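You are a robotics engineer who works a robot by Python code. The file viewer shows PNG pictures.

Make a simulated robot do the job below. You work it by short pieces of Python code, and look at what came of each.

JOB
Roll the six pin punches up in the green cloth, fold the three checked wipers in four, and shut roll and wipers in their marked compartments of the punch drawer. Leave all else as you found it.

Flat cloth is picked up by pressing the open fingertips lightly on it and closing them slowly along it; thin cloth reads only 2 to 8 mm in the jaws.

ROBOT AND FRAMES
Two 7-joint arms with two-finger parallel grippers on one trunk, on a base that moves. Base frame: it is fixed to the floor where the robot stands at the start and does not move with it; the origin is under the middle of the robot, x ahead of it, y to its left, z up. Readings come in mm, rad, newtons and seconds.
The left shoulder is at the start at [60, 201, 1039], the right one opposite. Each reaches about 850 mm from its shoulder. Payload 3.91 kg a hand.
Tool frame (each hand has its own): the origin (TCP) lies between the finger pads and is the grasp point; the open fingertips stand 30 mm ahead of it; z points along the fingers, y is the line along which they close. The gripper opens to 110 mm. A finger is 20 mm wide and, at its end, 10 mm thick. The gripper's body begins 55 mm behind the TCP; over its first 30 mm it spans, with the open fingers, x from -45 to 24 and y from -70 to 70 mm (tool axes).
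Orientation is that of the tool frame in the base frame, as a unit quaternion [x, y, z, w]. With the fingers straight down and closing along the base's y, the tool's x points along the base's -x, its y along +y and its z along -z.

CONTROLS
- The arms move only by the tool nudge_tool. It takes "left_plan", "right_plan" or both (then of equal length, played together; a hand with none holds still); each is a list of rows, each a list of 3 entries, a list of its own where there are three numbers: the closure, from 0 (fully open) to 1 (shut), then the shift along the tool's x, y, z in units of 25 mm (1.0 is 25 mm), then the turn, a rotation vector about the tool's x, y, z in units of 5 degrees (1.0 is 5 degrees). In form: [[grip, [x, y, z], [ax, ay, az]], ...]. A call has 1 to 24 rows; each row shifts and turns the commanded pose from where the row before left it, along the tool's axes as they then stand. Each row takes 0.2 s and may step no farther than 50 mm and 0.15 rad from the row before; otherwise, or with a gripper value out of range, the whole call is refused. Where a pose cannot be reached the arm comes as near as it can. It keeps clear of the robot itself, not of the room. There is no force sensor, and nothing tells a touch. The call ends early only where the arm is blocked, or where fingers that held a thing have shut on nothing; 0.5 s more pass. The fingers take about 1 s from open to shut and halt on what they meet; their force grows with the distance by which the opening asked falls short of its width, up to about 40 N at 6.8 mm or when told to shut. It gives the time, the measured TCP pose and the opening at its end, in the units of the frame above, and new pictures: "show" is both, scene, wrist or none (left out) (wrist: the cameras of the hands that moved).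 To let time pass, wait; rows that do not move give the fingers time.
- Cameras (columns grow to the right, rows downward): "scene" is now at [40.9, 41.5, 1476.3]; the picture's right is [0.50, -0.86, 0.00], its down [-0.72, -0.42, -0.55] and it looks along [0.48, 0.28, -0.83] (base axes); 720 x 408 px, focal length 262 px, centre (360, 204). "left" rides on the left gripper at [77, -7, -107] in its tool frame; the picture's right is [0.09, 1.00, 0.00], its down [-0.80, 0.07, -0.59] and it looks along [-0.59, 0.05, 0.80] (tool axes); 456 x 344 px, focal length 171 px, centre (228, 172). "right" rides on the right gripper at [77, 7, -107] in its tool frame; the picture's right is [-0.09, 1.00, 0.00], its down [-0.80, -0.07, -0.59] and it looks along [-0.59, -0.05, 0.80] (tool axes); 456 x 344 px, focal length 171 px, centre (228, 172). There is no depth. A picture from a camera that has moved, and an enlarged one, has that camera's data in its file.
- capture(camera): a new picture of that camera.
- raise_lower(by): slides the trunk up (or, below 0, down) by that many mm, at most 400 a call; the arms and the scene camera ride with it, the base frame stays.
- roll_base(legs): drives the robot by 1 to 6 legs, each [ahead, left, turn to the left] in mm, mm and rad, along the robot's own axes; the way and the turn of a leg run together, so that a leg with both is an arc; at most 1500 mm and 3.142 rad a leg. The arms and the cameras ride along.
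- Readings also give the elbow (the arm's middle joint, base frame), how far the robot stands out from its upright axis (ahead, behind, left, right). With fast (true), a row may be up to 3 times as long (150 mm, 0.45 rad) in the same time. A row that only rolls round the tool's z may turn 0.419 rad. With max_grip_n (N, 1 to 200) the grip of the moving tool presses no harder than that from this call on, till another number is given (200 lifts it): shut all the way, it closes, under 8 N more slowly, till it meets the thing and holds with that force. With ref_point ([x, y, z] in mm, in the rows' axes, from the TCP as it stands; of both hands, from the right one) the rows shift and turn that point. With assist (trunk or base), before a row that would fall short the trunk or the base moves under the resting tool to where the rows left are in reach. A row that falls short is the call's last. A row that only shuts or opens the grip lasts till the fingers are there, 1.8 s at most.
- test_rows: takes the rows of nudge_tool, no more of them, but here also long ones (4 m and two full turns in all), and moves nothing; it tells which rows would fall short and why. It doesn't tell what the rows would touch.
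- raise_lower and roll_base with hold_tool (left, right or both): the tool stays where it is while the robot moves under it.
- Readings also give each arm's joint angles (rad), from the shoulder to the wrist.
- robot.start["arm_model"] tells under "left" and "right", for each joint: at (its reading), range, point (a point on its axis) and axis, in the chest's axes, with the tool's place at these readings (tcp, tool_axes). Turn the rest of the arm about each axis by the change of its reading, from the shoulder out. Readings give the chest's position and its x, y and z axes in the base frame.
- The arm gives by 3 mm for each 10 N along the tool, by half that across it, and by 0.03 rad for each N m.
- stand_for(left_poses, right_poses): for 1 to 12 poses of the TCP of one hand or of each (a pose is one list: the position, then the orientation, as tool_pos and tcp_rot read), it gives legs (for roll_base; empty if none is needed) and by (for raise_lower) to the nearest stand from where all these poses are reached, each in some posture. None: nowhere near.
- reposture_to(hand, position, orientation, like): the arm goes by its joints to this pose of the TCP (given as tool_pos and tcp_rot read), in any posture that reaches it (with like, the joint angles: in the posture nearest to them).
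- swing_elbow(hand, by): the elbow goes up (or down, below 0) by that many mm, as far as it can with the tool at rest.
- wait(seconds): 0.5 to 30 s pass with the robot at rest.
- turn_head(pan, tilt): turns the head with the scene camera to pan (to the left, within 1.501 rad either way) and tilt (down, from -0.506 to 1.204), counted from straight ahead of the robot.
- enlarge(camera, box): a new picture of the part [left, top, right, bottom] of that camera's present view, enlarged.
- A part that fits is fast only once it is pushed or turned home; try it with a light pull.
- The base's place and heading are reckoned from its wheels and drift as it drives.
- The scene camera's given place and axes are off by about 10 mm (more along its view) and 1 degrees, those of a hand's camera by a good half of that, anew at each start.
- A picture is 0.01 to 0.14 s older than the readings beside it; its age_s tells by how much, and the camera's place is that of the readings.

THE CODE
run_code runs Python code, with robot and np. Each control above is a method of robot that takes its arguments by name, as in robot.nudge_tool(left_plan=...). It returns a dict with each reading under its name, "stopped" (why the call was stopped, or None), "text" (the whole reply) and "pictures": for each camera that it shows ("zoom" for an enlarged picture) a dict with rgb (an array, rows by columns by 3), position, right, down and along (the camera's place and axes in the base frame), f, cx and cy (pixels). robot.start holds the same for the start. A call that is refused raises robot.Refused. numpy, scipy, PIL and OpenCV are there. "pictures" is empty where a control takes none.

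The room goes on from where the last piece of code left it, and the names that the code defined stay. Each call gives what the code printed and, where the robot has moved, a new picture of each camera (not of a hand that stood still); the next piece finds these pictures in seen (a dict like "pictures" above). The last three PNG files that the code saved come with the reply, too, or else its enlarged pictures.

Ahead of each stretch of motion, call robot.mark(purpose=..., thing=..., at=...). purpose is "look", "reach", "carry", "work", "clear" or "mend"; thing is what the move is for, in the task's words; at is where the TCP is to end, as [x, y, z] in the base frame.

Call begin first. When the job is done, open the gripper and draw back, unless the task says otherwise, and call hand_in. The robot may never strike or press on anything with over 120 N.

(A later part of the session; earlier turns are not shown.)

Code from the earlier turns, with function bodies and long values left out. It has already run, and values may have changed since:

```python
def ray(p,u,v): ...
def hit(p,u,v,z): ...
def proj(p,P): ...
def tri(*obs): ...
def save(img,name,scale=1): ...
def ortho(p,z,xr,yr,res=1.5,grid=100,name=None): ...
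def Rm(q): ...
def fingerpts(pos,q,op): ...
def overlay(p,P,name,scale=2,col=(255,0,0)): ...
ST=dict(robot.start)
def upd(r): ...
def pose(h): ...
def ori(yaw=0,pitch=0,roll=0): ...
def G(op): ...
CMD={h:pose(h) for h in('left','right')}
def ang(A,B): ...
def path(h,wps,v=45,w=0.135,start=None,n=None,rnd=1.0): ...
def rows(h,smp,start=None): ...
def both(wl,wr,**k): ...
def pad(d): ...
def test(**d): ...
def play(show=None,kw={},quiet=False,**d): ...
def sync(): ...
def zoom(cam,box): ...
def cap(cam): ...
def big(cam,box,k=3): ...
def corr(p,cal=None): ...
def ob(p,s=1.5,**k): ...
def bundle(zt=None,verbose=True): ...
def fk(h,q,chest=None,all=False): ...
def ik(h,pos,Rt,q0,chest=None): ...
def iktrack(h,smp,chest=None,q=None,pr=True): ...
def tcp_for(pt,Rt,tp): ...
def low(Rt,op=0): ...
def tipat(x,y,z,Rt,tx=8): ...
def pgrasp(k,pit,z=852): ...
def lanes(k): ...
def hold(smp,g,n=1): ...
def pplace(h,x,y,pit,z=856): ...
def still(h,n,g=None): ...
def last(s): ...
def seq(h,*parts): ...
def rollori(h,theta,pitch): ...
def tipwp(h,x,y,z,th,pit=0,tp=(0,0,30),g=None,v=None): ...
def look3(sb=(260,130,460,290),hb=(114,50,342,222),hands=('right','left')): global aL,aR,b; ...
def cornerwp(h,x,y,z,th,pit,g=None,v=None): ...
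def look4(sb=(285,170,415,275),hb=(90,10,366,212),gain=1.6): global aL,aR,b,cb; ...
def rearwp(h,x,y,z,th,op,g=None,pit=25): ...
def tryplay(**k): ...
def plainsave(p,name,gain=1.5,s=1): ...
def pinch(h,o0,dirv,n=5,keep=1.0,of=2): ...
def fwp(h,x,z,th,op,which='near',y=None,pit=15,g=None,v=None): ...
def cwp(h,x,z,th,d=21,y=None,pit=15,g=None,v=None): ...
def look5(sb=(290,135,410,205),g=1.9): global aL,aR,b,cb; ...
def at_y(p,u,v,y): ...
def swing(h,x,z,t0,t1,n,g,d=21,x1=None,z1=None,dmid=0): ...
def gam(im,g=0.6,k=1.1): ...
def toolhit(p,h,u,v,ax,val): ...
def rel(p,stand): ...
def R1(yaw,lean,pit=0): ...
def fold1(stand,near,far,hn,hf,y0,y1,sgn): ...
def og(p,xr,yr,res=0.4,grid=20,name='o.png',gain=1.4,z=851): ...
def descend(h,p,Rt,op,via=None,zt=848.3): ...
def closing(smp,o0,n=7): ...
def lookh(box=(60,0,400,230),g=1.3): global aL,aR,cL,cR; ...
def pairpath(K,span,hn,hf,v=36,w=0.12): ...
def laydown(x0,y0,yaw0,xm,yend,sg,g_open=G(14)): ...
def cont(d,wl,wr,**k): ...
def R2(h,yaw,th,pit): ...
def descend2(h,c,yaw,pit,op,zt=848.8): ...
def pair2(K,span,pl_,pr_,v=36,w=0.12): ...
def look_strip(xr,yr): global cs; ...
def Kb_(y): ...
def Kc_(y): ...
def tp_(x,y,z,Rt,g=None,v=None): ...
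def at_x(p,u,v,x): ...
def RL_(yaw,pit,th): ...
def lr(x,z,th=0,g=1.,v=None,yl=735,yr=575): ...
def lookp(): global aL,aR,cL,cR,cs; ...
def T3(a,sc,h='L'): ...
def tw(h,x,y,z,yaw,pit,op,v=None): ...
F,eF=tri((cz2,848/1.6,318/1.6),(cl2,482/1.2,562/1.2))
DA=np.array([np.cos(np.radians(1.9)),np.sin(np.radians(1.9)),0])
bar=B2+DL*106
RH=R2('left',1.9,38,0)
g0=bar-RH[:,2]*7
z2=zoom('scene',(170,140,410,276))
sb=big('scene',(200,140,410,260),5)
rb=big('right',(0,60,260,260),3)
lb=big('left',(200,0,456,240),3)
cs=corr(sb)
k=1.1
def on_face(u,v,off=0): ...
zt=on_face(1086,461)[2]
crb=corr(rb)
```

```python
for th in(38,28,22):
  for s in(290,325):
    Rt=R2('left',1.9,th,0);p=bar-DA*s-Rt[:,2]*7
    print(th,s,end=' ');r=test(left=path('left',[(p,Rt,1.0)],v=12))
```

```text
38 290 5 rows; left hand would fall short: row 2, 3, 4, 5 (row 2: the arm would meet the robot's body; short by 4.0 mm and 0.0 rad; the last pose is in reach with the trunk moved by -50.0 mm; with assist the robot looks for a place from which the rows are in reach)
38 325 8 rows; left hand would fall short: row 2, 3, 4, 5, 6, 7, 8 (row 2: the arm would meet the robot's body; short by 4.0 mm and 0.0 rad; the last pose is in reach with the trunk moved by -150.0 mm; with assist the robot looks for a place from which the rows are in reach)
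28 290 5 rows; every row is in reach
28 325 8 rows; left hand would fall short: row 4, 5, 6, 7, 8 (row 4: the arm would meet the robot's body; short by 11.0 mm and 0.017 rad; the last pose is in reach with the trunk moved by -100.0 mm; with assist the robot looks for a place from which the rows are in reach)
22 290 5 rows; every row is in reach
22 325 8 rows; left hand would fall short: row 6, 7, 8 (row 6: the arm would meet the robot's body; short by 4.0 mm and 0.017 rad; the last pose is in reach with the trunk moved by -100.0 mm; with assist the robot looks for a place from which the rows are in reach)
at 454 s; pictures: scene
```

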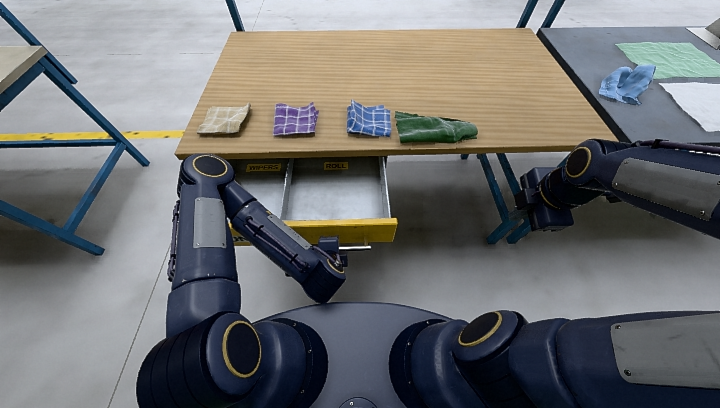

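```python
robot.mark(purpose='work',thing='punch drawer',at=(g0-DA*320).tolist())
for s,th in((278,28),(299,21),(320,14)):
    Rt=R2('left',1.9,th,0);p=bar-DA*s-Rt[:,2]*7
    d=path('left',[(p,Rt,1.0)],v=9,w=0.06)
    r=test(left=d)
    if 'every row' not in r['text']: break
    r=play(left=d);PULL=s
    if (pose('left')[0]-CMD['left'][0])@DA>3.4: break
z2=zoom('scene',(170,140,410,276)); plainsave(z2,'z.png',1.4,1.6)
print(ST['left_joint angles'],ST['left_elbow'])
```

```text
4 rows; every row is in reach
left t 455.1 at [118.2 472.9 760.1] err [1.5 2.  2. ] ang 1.4 open 13.8
4 rows; every row is in reach
left t 456.2 at [ 98.2 472.2 760.8] err [1.7 1.9 2.3] ang 1.2 open 13.8
4 rows; every row is in reach
left t 457.5 at [ 77.8 471.6 760.7] err [1.5 2.  2. ] ang 1.2 open 13.8
[0.403, 1.491, 0.855, 2.457, -2.14, 1.52, 0.592] [178.0, 733.0, 1020.0]
at 458 s; pictures: scene, left, z.png
```

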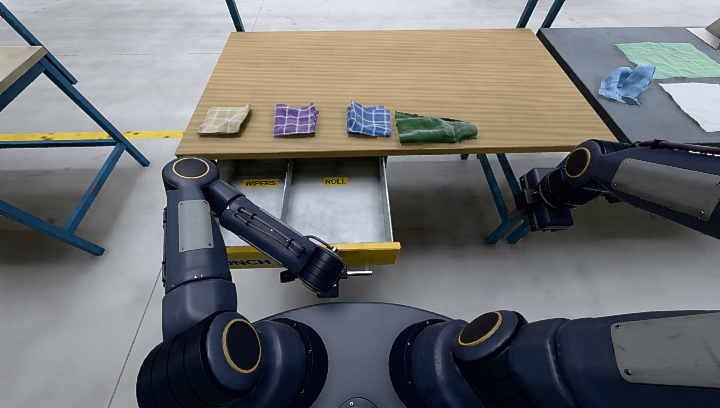

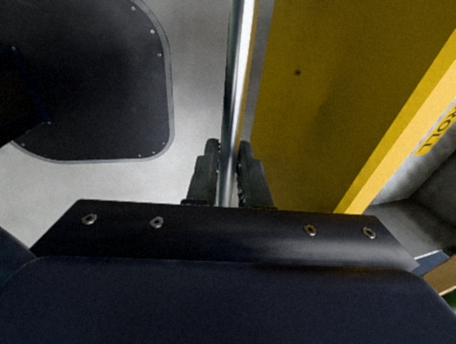

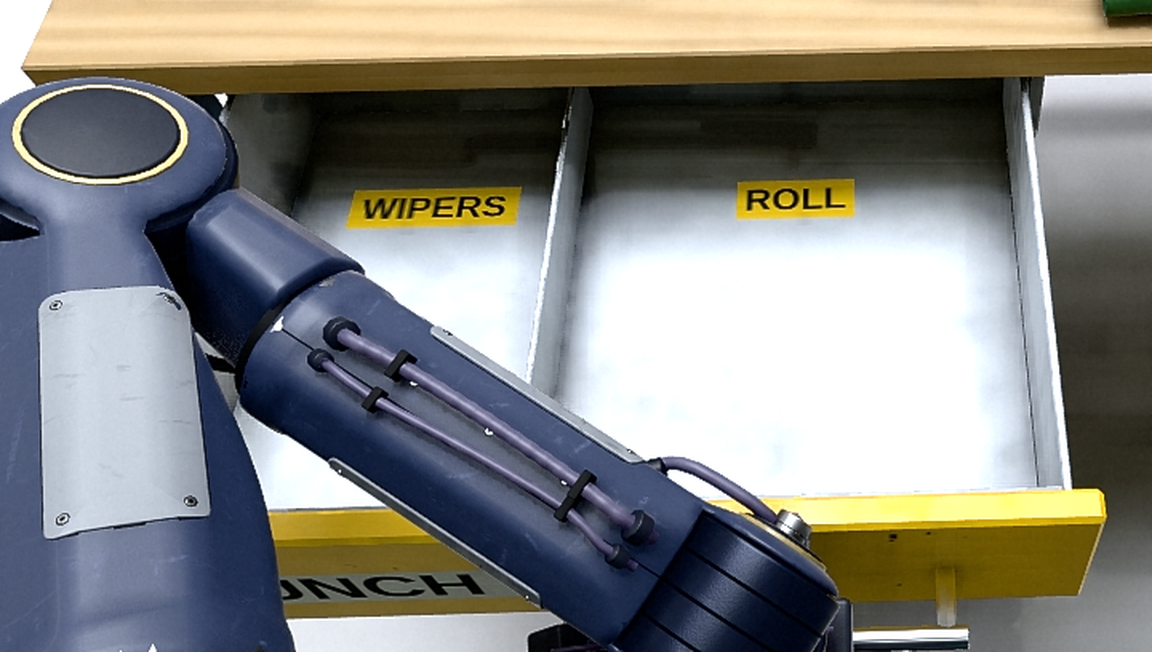

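```python
p0,R0=CMD['left']
Rw=R2('left',1.9,7,0)
robot.mark(purpose='clear',thing='punch drawer handle',at=(p0-R0[:,2]*110).tolist())
d=[(p0,R0,G(34))]*2
d+=path('left',[(p0-R0[:,2]*45+[0,0,0],R0,G(34),22),(p0+[0,20,125],R0,G(34),35)],start=d[-1])
d2=path('left',[(p0+[120,130,190],None,None,48),(tcp_for((498,843,905),Rw,(0,0,30)),Rw,G(30),48)],start=d[-1])
r=test(left=d+d2)
if 'every row' in r['text']:
    play(left=d)
    robot.mark(purpose='reach',thing='beige wiper',at=[503,843,880])
    play(left=d2)
sb2=big('scene',(180,90,490,260),4);plainsave(sb2,'s.png',1.2,1.1)
lb=big('left',(0,0,456,260),2);plainsave(lb,'l.png',1.3,1.3)
```

```text
21 rows; left hand would fall short: row 4, 5, 21 (row 4: the arm would meet the robot's body; short by 15.0 mm and 0.0 rad; the last pose is in reach with the trunk moved by 50.0 mm; with assist the robot looks for a place from which the rows are in reach)
at 458 s; pictures: scene, s.png, l.png
```

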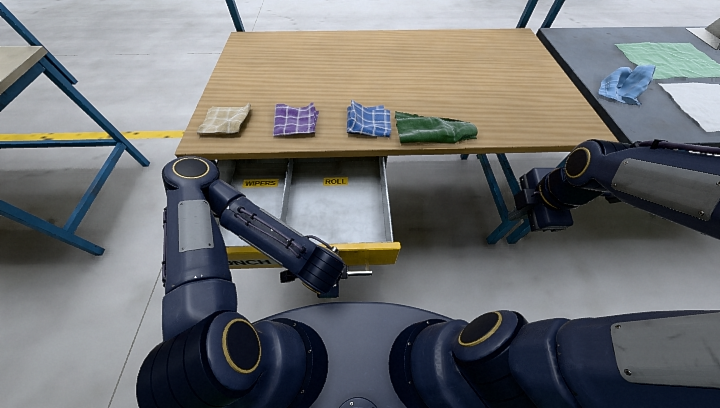

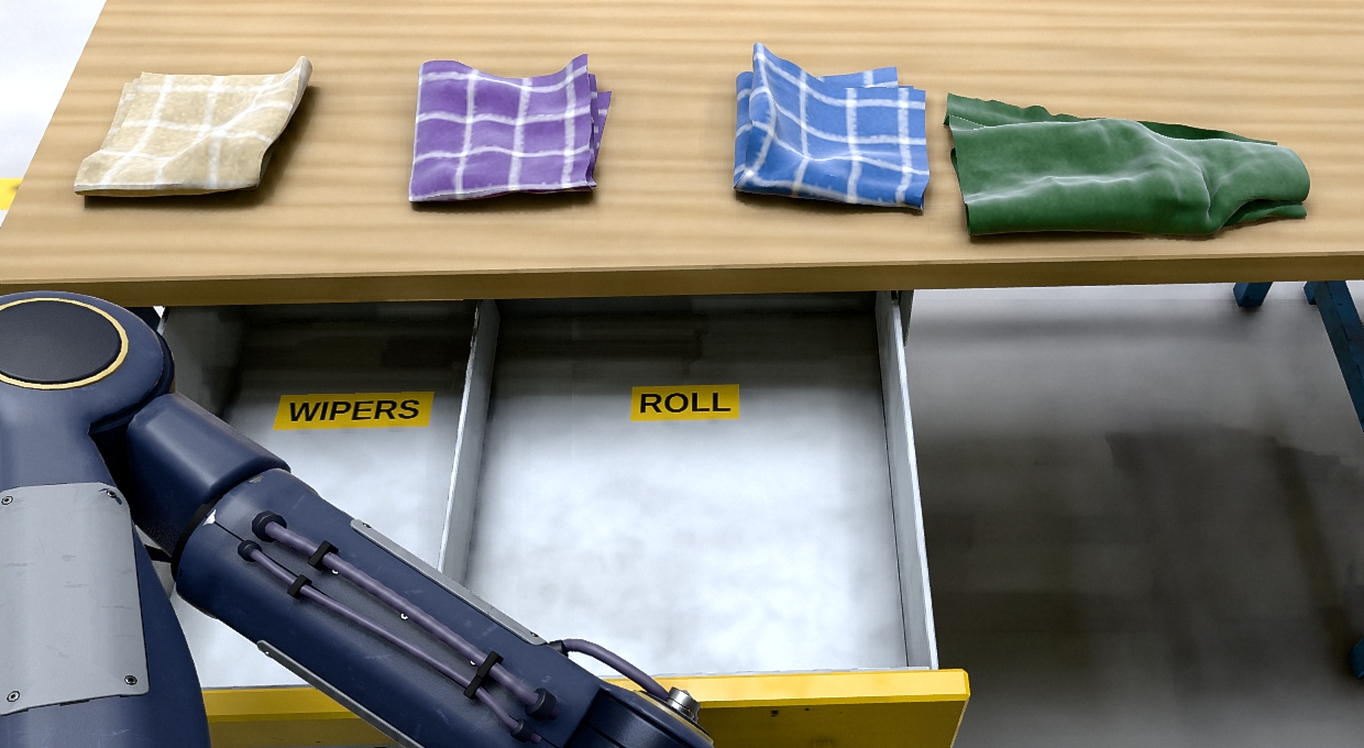

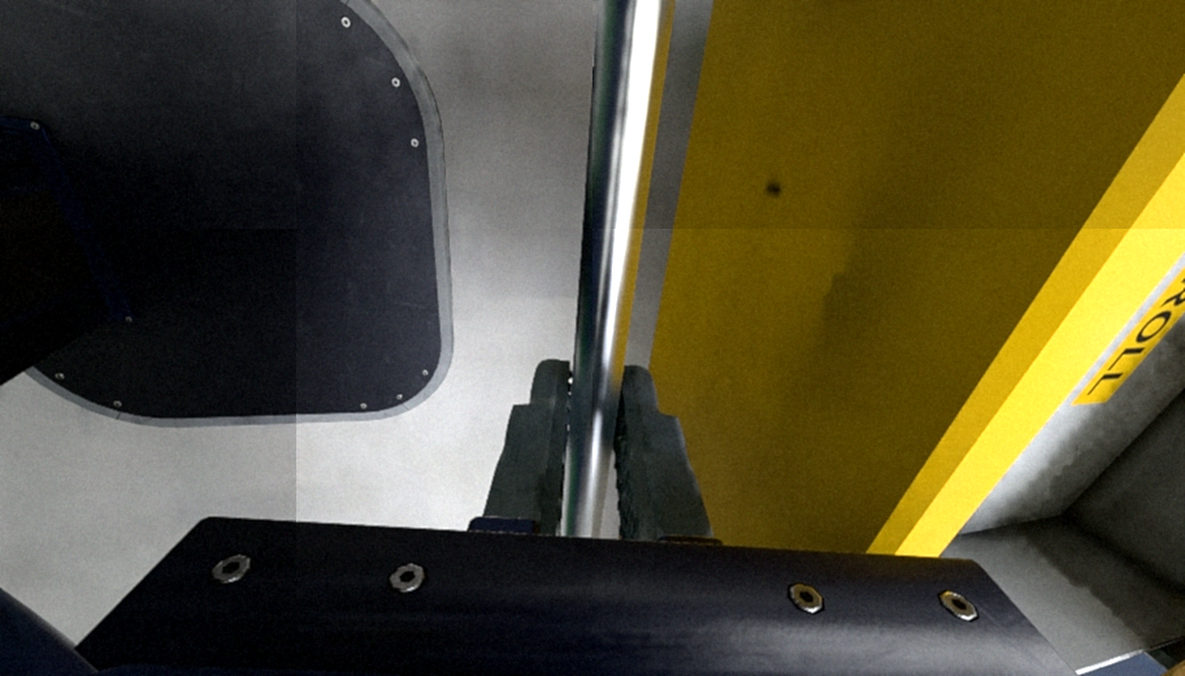

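```python
Ru=R2('left',1.9,4,0)
d=[(p0,R0,G(32))]*2
d+=path('left',[(p0+[2,2,42],R2('left',1.9,7,0),G(32),20),(p0+[14,20,120],Ru,G(32),35)],start=d[-1])
d2=path('left',[(p0+[120,130,185],None,None,48),(tcp_for((453,823,910),Rw,(0,0,30)),Rw,G(30),48)],start=d[-1])
r=test(left=d+d2)
if 'every row' in r['text']:
    robot.mark(purpose='clear',thing='punch drawer handle',at=d[-1][0].tolist())
    play(left=d)
    robot.mark(purpose='reach',thing='beige wiper',at=[503,843,880])
    play(left=d2)
    r=upd(robot.roll_base(legs=[[44,20,0]]));sync();print(r['stopped'],ST['robot x, y, heading'],ST['left_tool_pos'])
    sb2=big('scene',(180,90,490,290),4);plainsave(sb2,'s.png',1.2,1.1)
    lb=big('left',(0,0,456,260),2);plainsave(lb,'l.png',1.3,1.3)
```

```text
20 rows; every row is in reach
left t 460.8 at [ 89.1 490.2 877.5] err [-1.2  0.6 -1.2] ang 0.1 open 31.8
left t 464.2 at [447.9 823.6 939.7] err [-1.4  0.7 -0.1] ang 0.2 open 31.8
None [-145.9, 419.0, -0.006] [492.0, 843.9, 939.3]
at 466 s; pictures: scene, right, left, s.png, l.png
```

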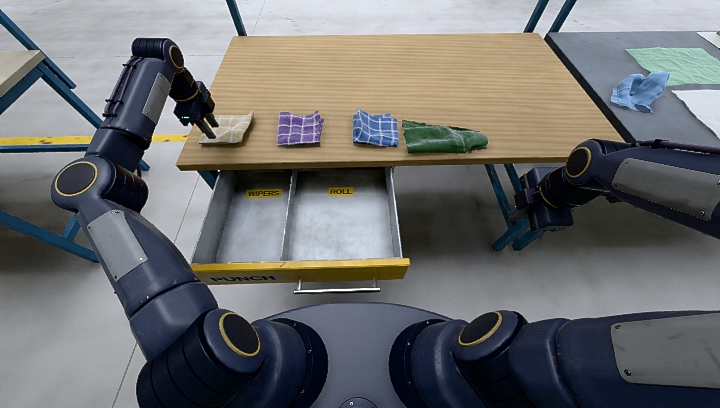

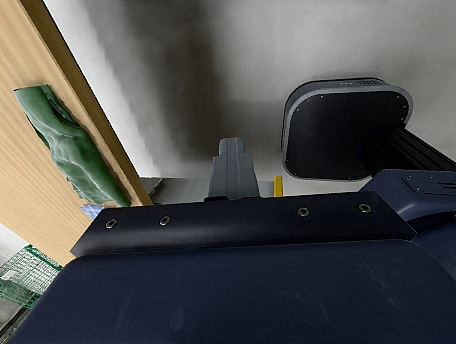

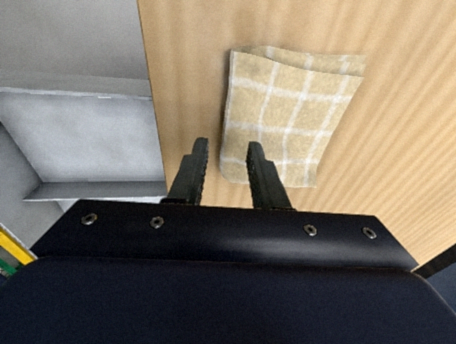

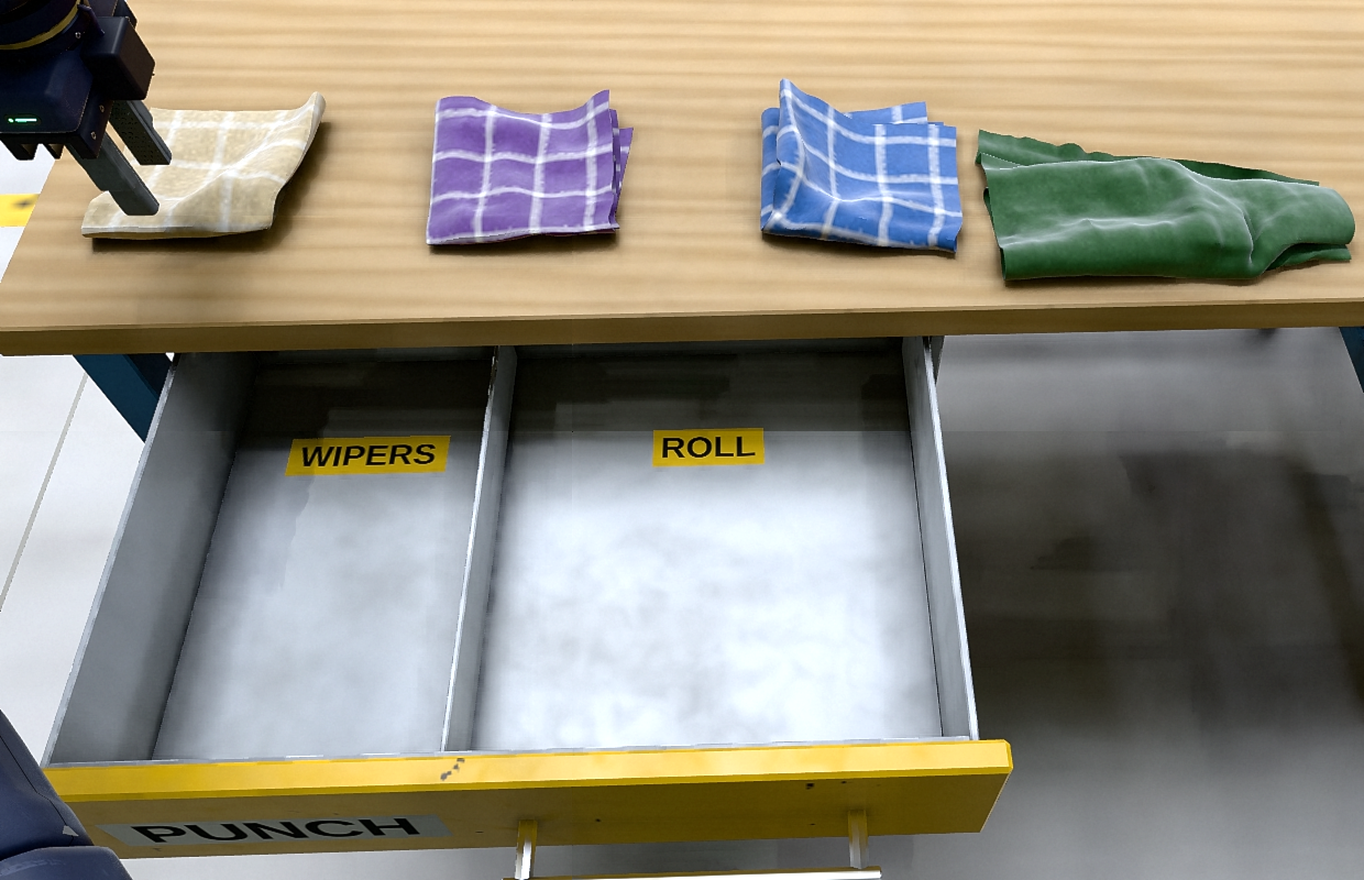

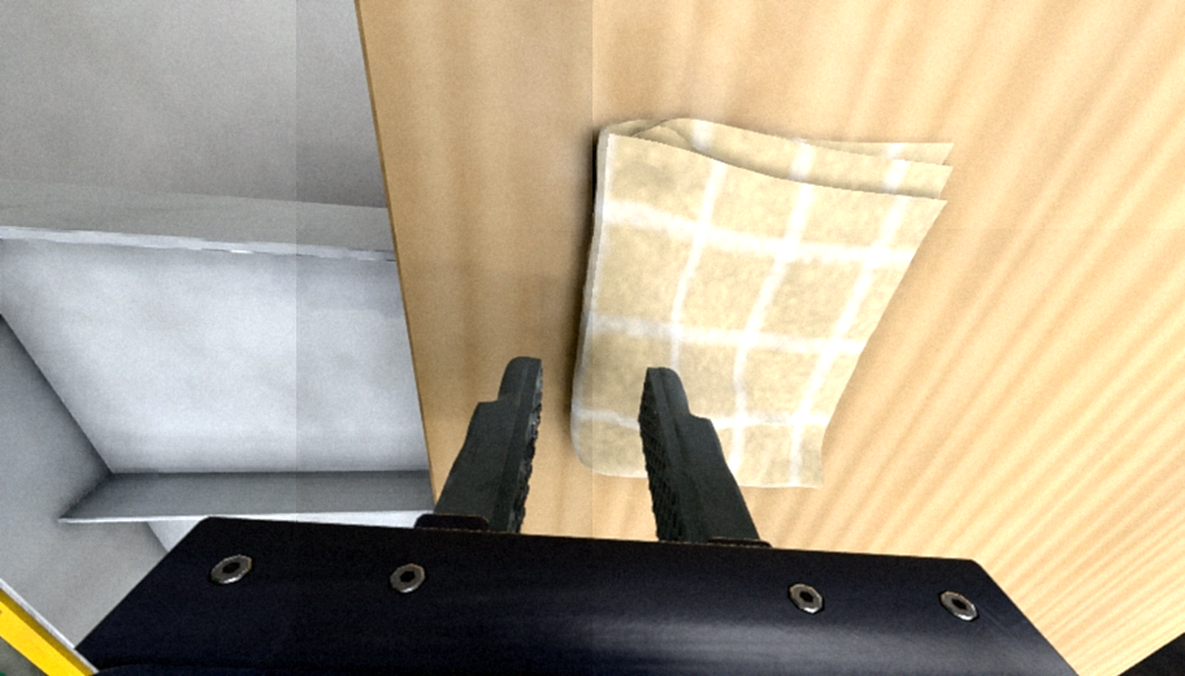

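```python
cs=corr(sb2);cl=corr(lb)
def plane(p,a,b,k):
    o,d1=ray(p,a[0]/k,a[1]/k);_,d2=ray(p,b[0]/k,b[1]/k);n=np.cross(d1,d2);n/=np.linalg.norm(n);return n,n@o
def line_at(P1,P2,x):
    A=np.array([P1[0],P2[0],[1,0,0]]);return np.linalg.solve(A,[P1[1],P2[1],x])
for nm,a,b in[('div top',plane(cs,(442,750),(495,348),1.1),plane(cl,(62,519),(415,512),1.3)),('div bot',plane(cs,(472,750),(515,348),1.1),plane(cl,(112,472),(428,470),1.3)),('L top',plane(cs,(45,765),(175,355),1.1),plane(cl,(0,232),(395,256),1.3))]:
    print(nm,line_at(a,b,180),line_at(a,b,400))
for z in(712,716): print(z,'corner',hit(cl,112/1.3,472/1.3,z),'L bot',hit(cs,152/1.1,760/1.1,z),hit(cs,258/1.1,355/1.1,z),'R bot',hit(cs,942/1.1,737/1.1,z),hit(cs,903/1.1,340/1.1,z))
print('bench edge',hit(cl,358/1.3,10/1.3,850),hit(cl,433/1.3,500/1.3,850))
print('front top',hit(cs,300/1.1,760/1.1,816),hit(cs,300/1.1,790/1.1,816),hit(cs,1000/1.1,741/1.1,816))
print('crease',tri((cl,600/1.3,132/1.3),(cs,83/1.1,234/1.1)),tri((cl,580/1.3,462/1.3),(cs,268/1.1,227/1.1)))
og(cl,(470,670),(740,940),res=0.25,name='o.png',gain=1.0,z=858);
print(proj(cs,[[497,844,850],[497,844,860]])*1.1)
```

```text
div top [180.  634.8 757.9] [400.  642.1 759. ]
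div bot [180.  632.  699.6] [400.  640.9 702.9]
L top [180.  846.8 805.1] [400. 854. 807.]
712 corner [148.1 641.2 712. ] L bot [169.1 837.7 712. ] [511.5 852.4 712. ] R bot [185.7 316.4 712. ] [529.5 324.6 712. ]
716 corner [152.1 644.5 716. ] L bot [167.7 835.5 716. ] [508.2 850.1 716. ] R bot [184.2 317.  716. ] [526.1 325.1 716. ]
bench edge [423.9 933.2 850. ] [428.3 740.  850. ]
front top [132.4 695.2 816. ] [115.1 691.3 816. ] [144.2 298.1 816. ]
crease (array([496.6, 912.9, 861.8]), [0.0, 0.0]) (array([501.6, 782.5, 866.5]), [1.9, 1.9])
[[189.4 246.1]
 [183.2 235.8]]
at 466 s; pictures: o.png
```

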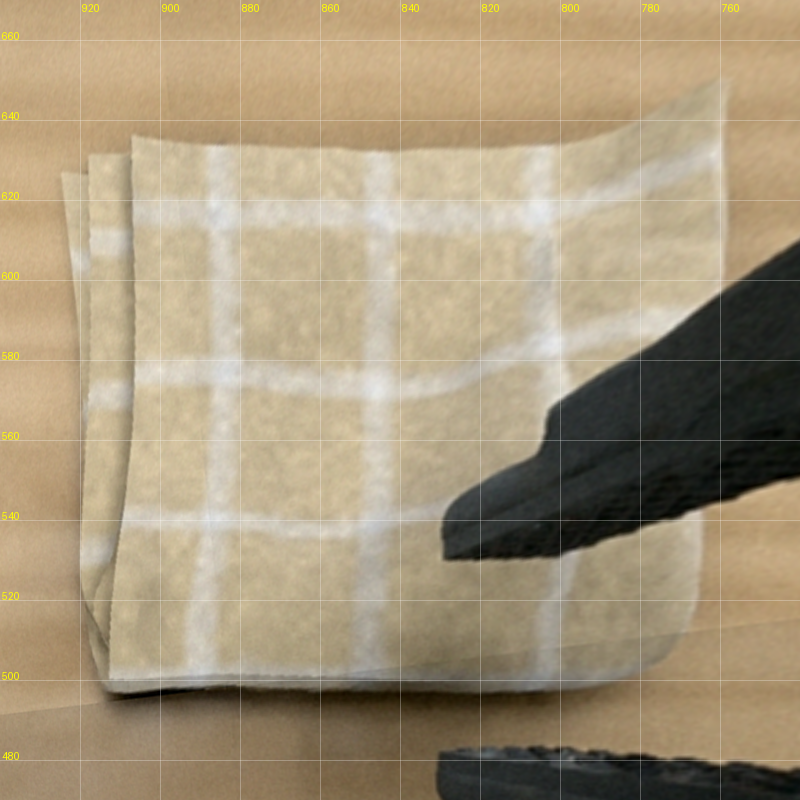

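```python
def nose(h,xf,y,yaw=0,pit=0,op0=34,zf=852.8,dz=3.8,n=7,via=None):
    """pin with the far finger's inner tip corner at xf, sweep the near finger in"""
    s=1 if h=='left' else -1
    def P(op,z,g):
        th=np.degrees(np.arcsin(dz/(max(op,4.5)+10)));Rt=R2(h,yaw,th,pit)
        return (tcp_for((xf,y,z+10*abs(np.sin(np.radians(pit)))),Rt,(0,s*max(op,4.5)/2,30)),Rt,g)
    d=path(h,(via or [])+[P(op0,zf+24,G(op0))+(35,),P(op0,zf+6,G(op0))+(14,),P(op0,zf,G(op0))+(5,)])
    ops=np.linspace(op0,0,n+1)
    c=[P(ops[i],zf,G(ops[min(i+1,n)])) for i in range(n+1)]+[P(0,zf,1.0)]
    return d,c
robot.mark(purpose='reach',thing='beige wiper',at=[511,845,882])
d,c=nose('left',521,845)
r=test(left=d+c)
if 'every row' in r['text']:
    play(left=d); 
    play(left=c)
lb=big('left',(120,20,360,220),3);plainsave(lb,'l.png',1.1,1.3)
z=zoom('scene',(185,100,275,151)); plainsave(z,'z.png',1.2,1.4)
```

```text
14 rows; every row is in reach
left t 466.7 at [501.7 845.2 882.4] err [0.2 0.2 1.2] ang 0.2 open 34.8
left t 468.9 at [510.4 844.1 884.6] err [-0.6 -0.9  3.4] ang 0.4 open 6.2
at 469 s; pictures: scene, left, l.png, z.png
```

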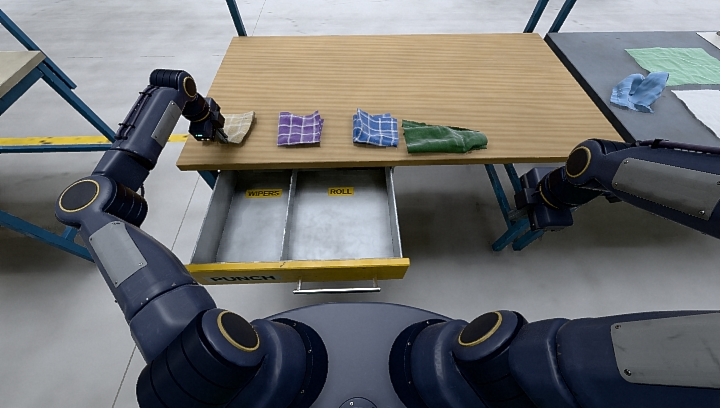

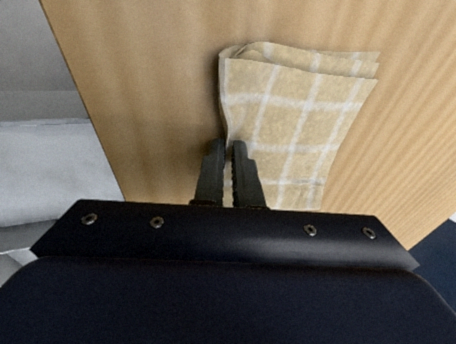

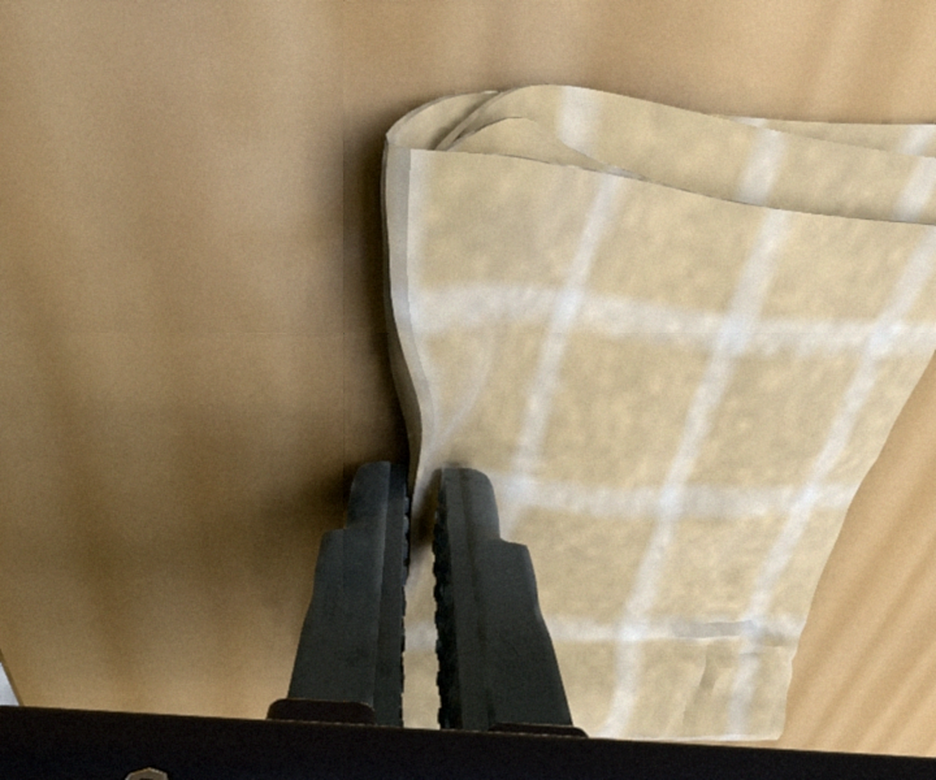

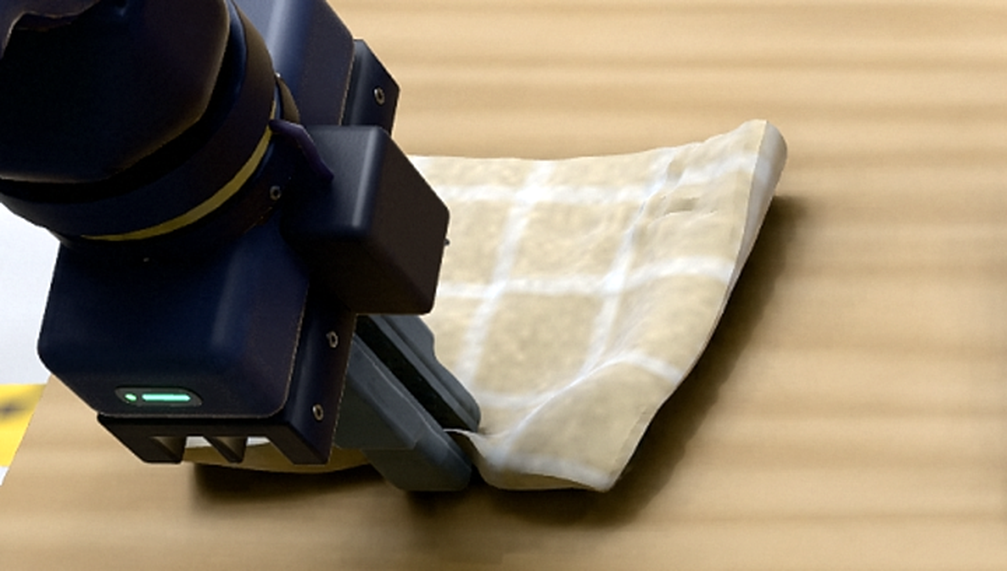

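```python
def W_(h,x,y,z,th,v=None,g=1.0,yaw=1.9,pit=0): return tp_(x,y,z,R2(h,yaw,th,pit),g,v)
robot.mark(purpose='carry',thing='beige wiper',at=[280,744,753])
d=path('left',[W_('left',520,844,880,17,14),W_('left',521,815,935,25,20),W_('left',512,768,950,30,20),W_('left',465,754,925,35,20)],rnd=2)
r=test(left=d)
if 'every row' in r['text']: play(left=d)
lb=big('left',(60,0,400,230),2);plainsave(lb,'l.png',1.1,1.5)
z=zoom('scene',(200,90,340,170)); plainsave(z,'z.png',1.2,1.4)
```

```text
13 rows; every row is in reach
left t 472.2 at [447.5 752.7 949.6] err [-0.3 -0.7  0. ] ang 0.1 open 3.0
at 472 s; pictures: scene, left, l.png, z.png
```

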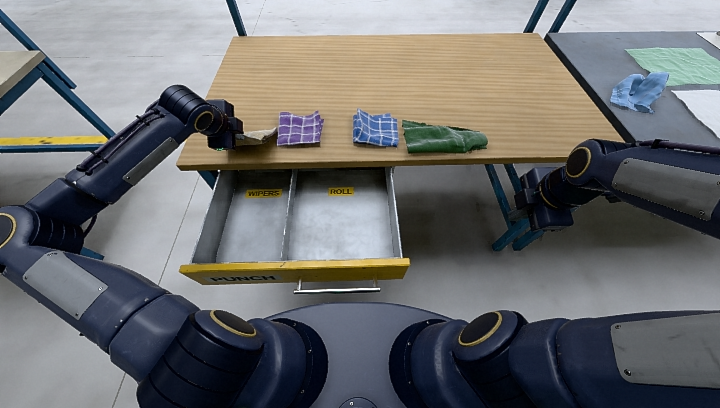

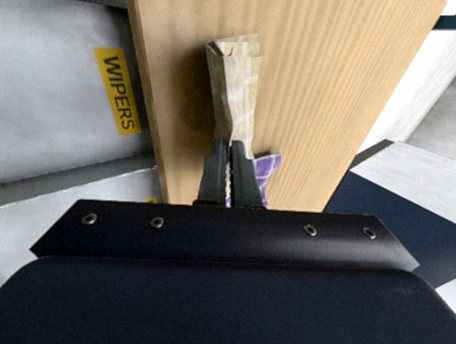

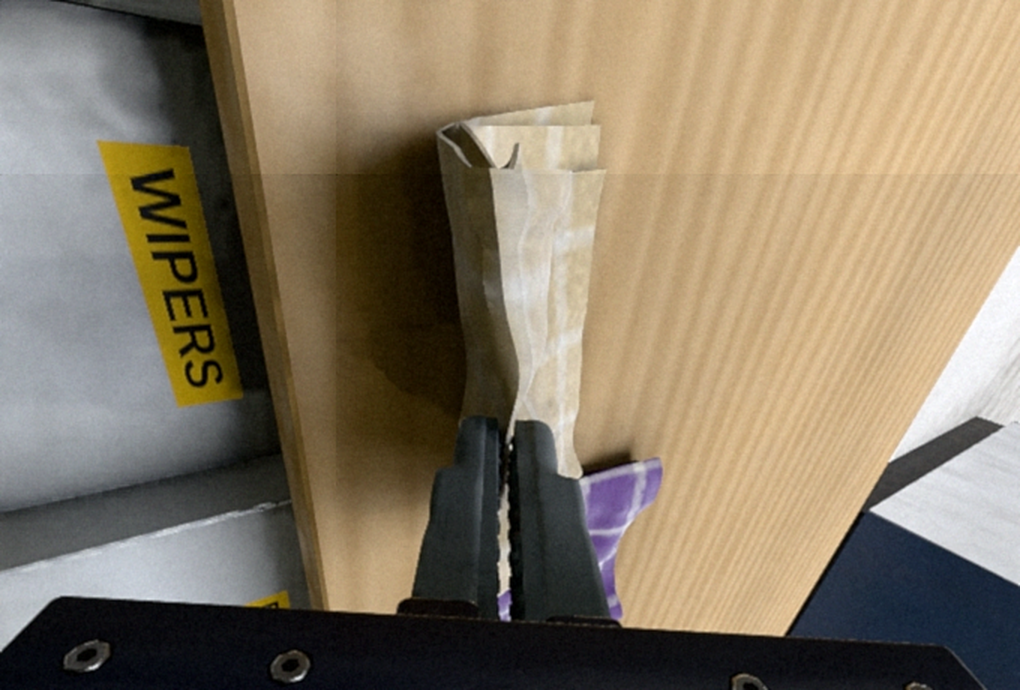

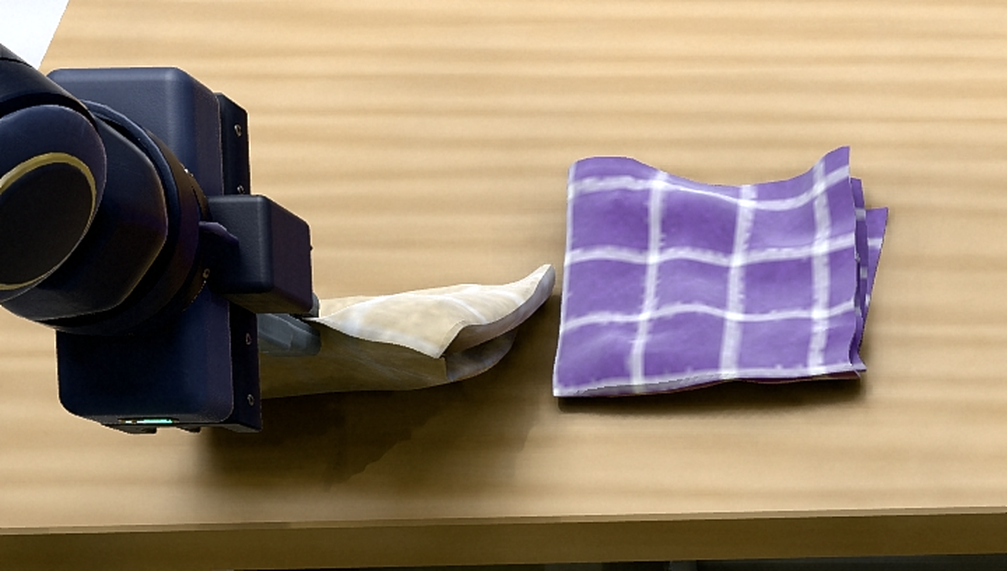

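```python
d=path('left',[W_('left',400,748,880,35,22),W_('left',355,744,805,33,22),W_('left',328,741,758,31,16),W_('left',296,740,733,30,12)],rnd=2)
r=test(left=d)
if 'every row' in r['text']: play(left=d)
lb=big('left',(60,0,400,230),2);plainsave(lb,'l.png',1.1,1.5)
z=zoom('scene',(170,150,350,252)); plainsave(z,'z.png',1.2,1.4)
print(ST['left_joint angles'],ST['left_elbow'])
```

```text
17 rows; every row is in reach
left t 475.9 at [280.5 738.8 759. ] err [-0.5 -0.7  0. ] ang 0.2 open 3.0
[1.429, 1.377, 1.213, 2.161, -2.304, 1.068, -0.609] [-41.0, 952.0, 989.0]
at 476 s; pictures: scene, left, l.png, z.png
```

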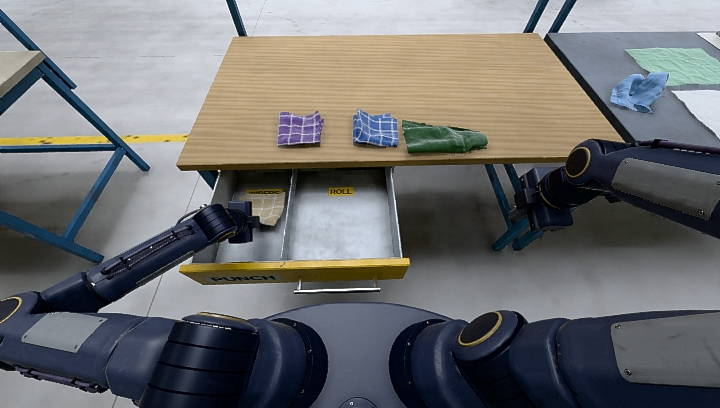

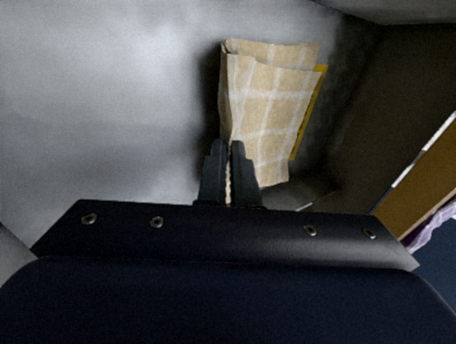

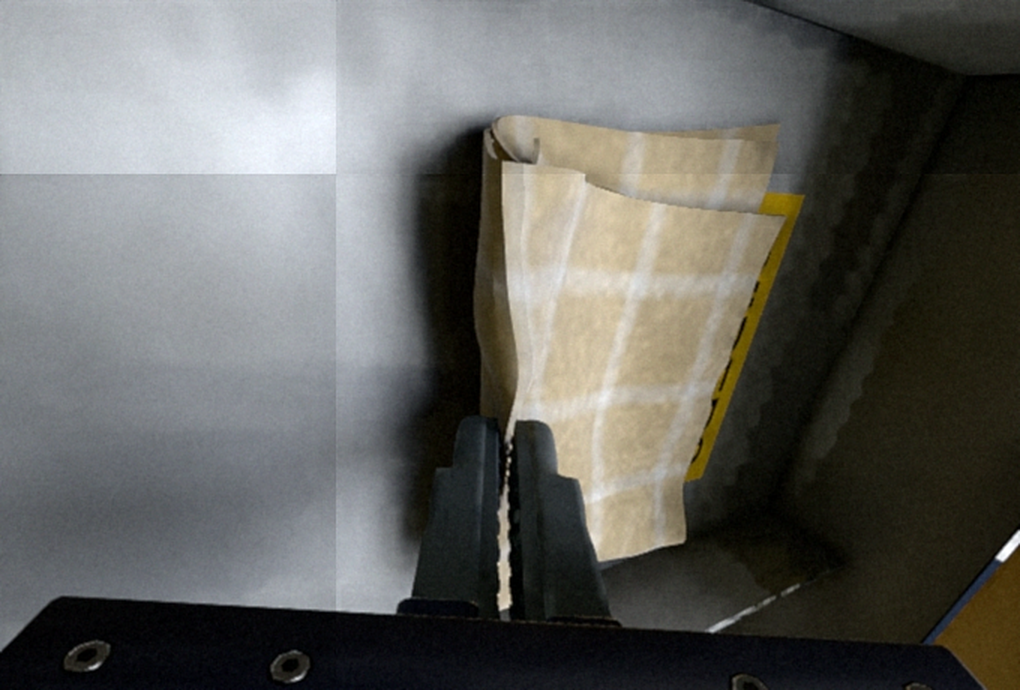

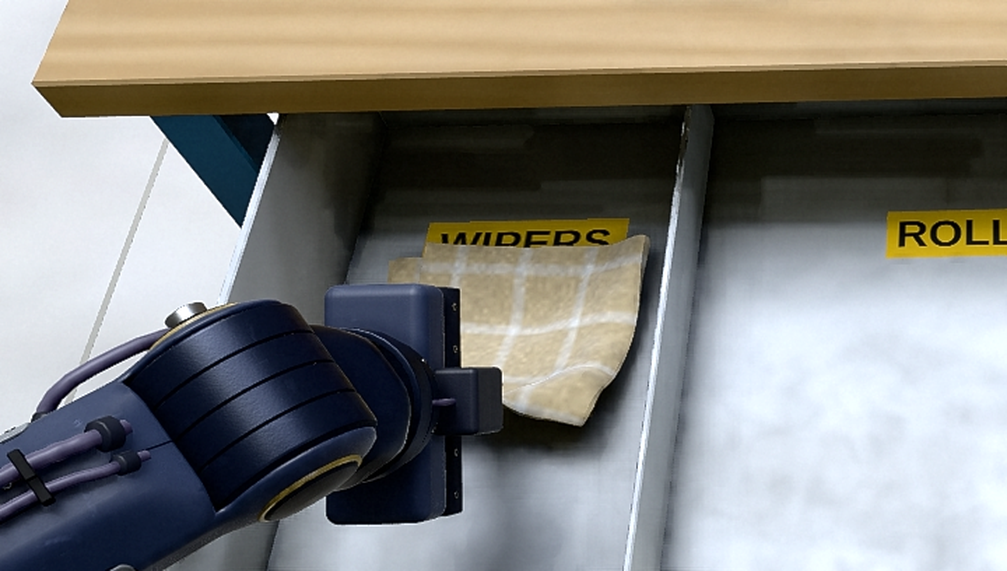

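```python
def letgo(h,x,y,z,th=30):
    d=path(h,[W_(h,x,y,z,th,8)])
    d=hold(d,G(26),2)
    d+=path(h,[W_(h,x-20,y,z+22,th,10,G(26)),W_(h,x-15,y,z+70,th-5,30,G(30))],start=d[-1])
    return d
robot.mark(purpose='clear',thing='beige wiper',at=[265,740,825])
d=letgo('left',292,740,726)
d2=path('left',[W_('left',350,700,890,18,45,G(34)),W_('left',440,650,915,10,45,G(34)),W_('left',503,612,905,5,40,G(34))],start=d[-1])
r=test(left=d+d2)
if 'every row' in r['text']:
    play(left=d)
    robot.mark(purpose='reach',thing='purple wiper',at=[511,612,882])
    play(left=d2)
lb=big('left',(100,0,400,230),2);cl=corr(lb)
z=zoom('scene',(170,100,400,230)); plainsave(z,'z.png',1.2,1.6)
og(cl,(470,670),(510,710),res=0.25,name='o.png',gain=1.2,z=858);
z2=zoom('scene',(200,170,300,227)); plainsave(z2,'z2.png',1.3,1.4)
```

```text
20 rows; every row is in reach
left t 479.0 at [263.5 738.7 823.8] err [-0.8 -0.9  0.6] ang 0.3 open 30.0
left t 482.0 at [500.2 612.  934.6] err [-0.2  0.1 -0.3] ang 0.2 open 34.0
at 482 s; pictures: scene, left, z.png, o.png, z2.png
```

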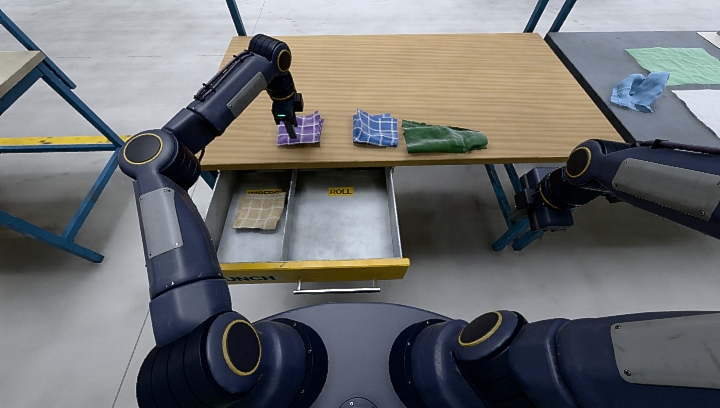

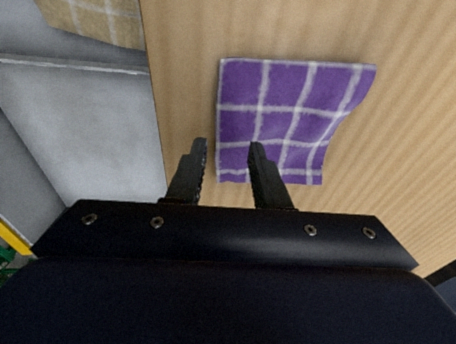

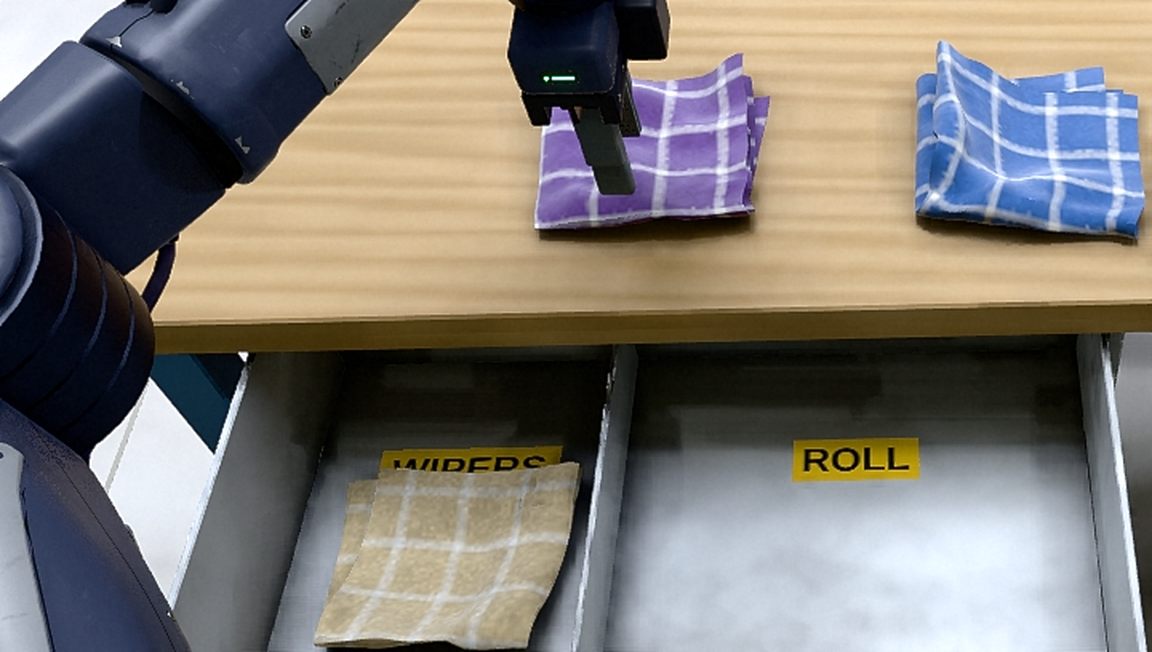

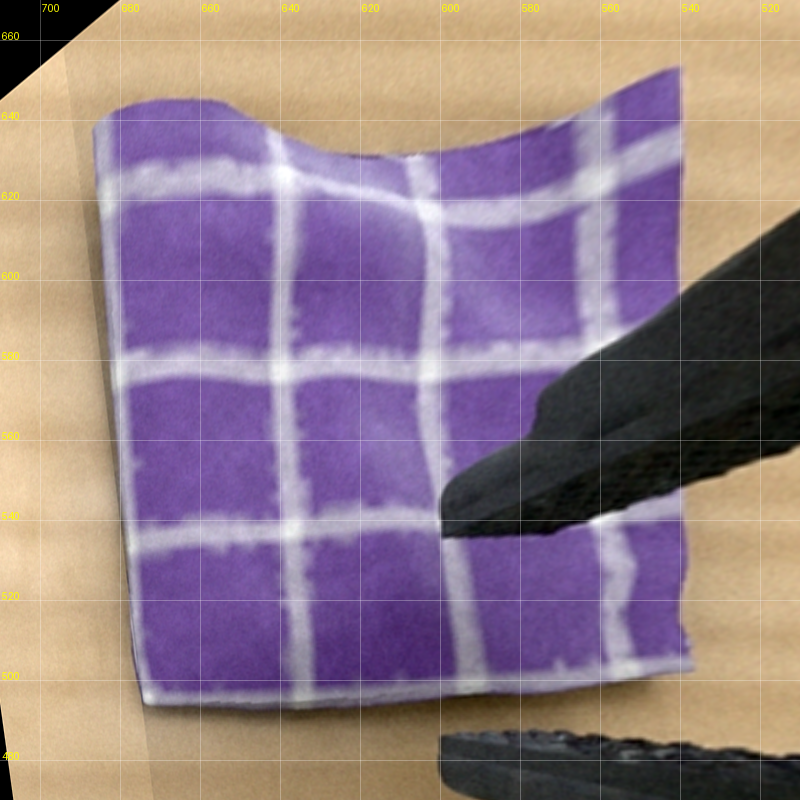

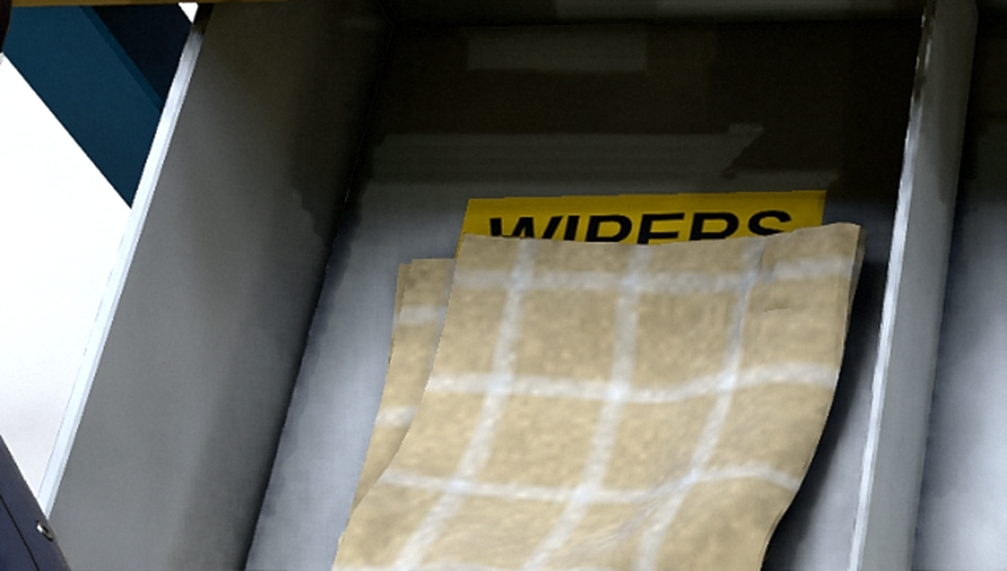

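```python
robot.mark(purpose='reach',thing='purple wiper',at=[510,610,882])
d,c=nose('left',520,610,yaw=3.0,zf=853.5)
r=test(left=d+c)
if 'every row' in r['text']:
    play(left=d+c)
lb=big('left',(120,20,360,220),3);plainsave(lb,'l.png',1.3,1.3)
z=zoom('scene',(255,105,345,156)); plainsave(z,'z.png',1.2,1.4)
```

```text
14 rows; every row is in reach
left t 486.1 at [509.8 608.2 885.8] err [-0.2 -1.3  3.9] ang 0.5 open 4.0
at 486 s; pictures: scene, left, l.png, z.png
```

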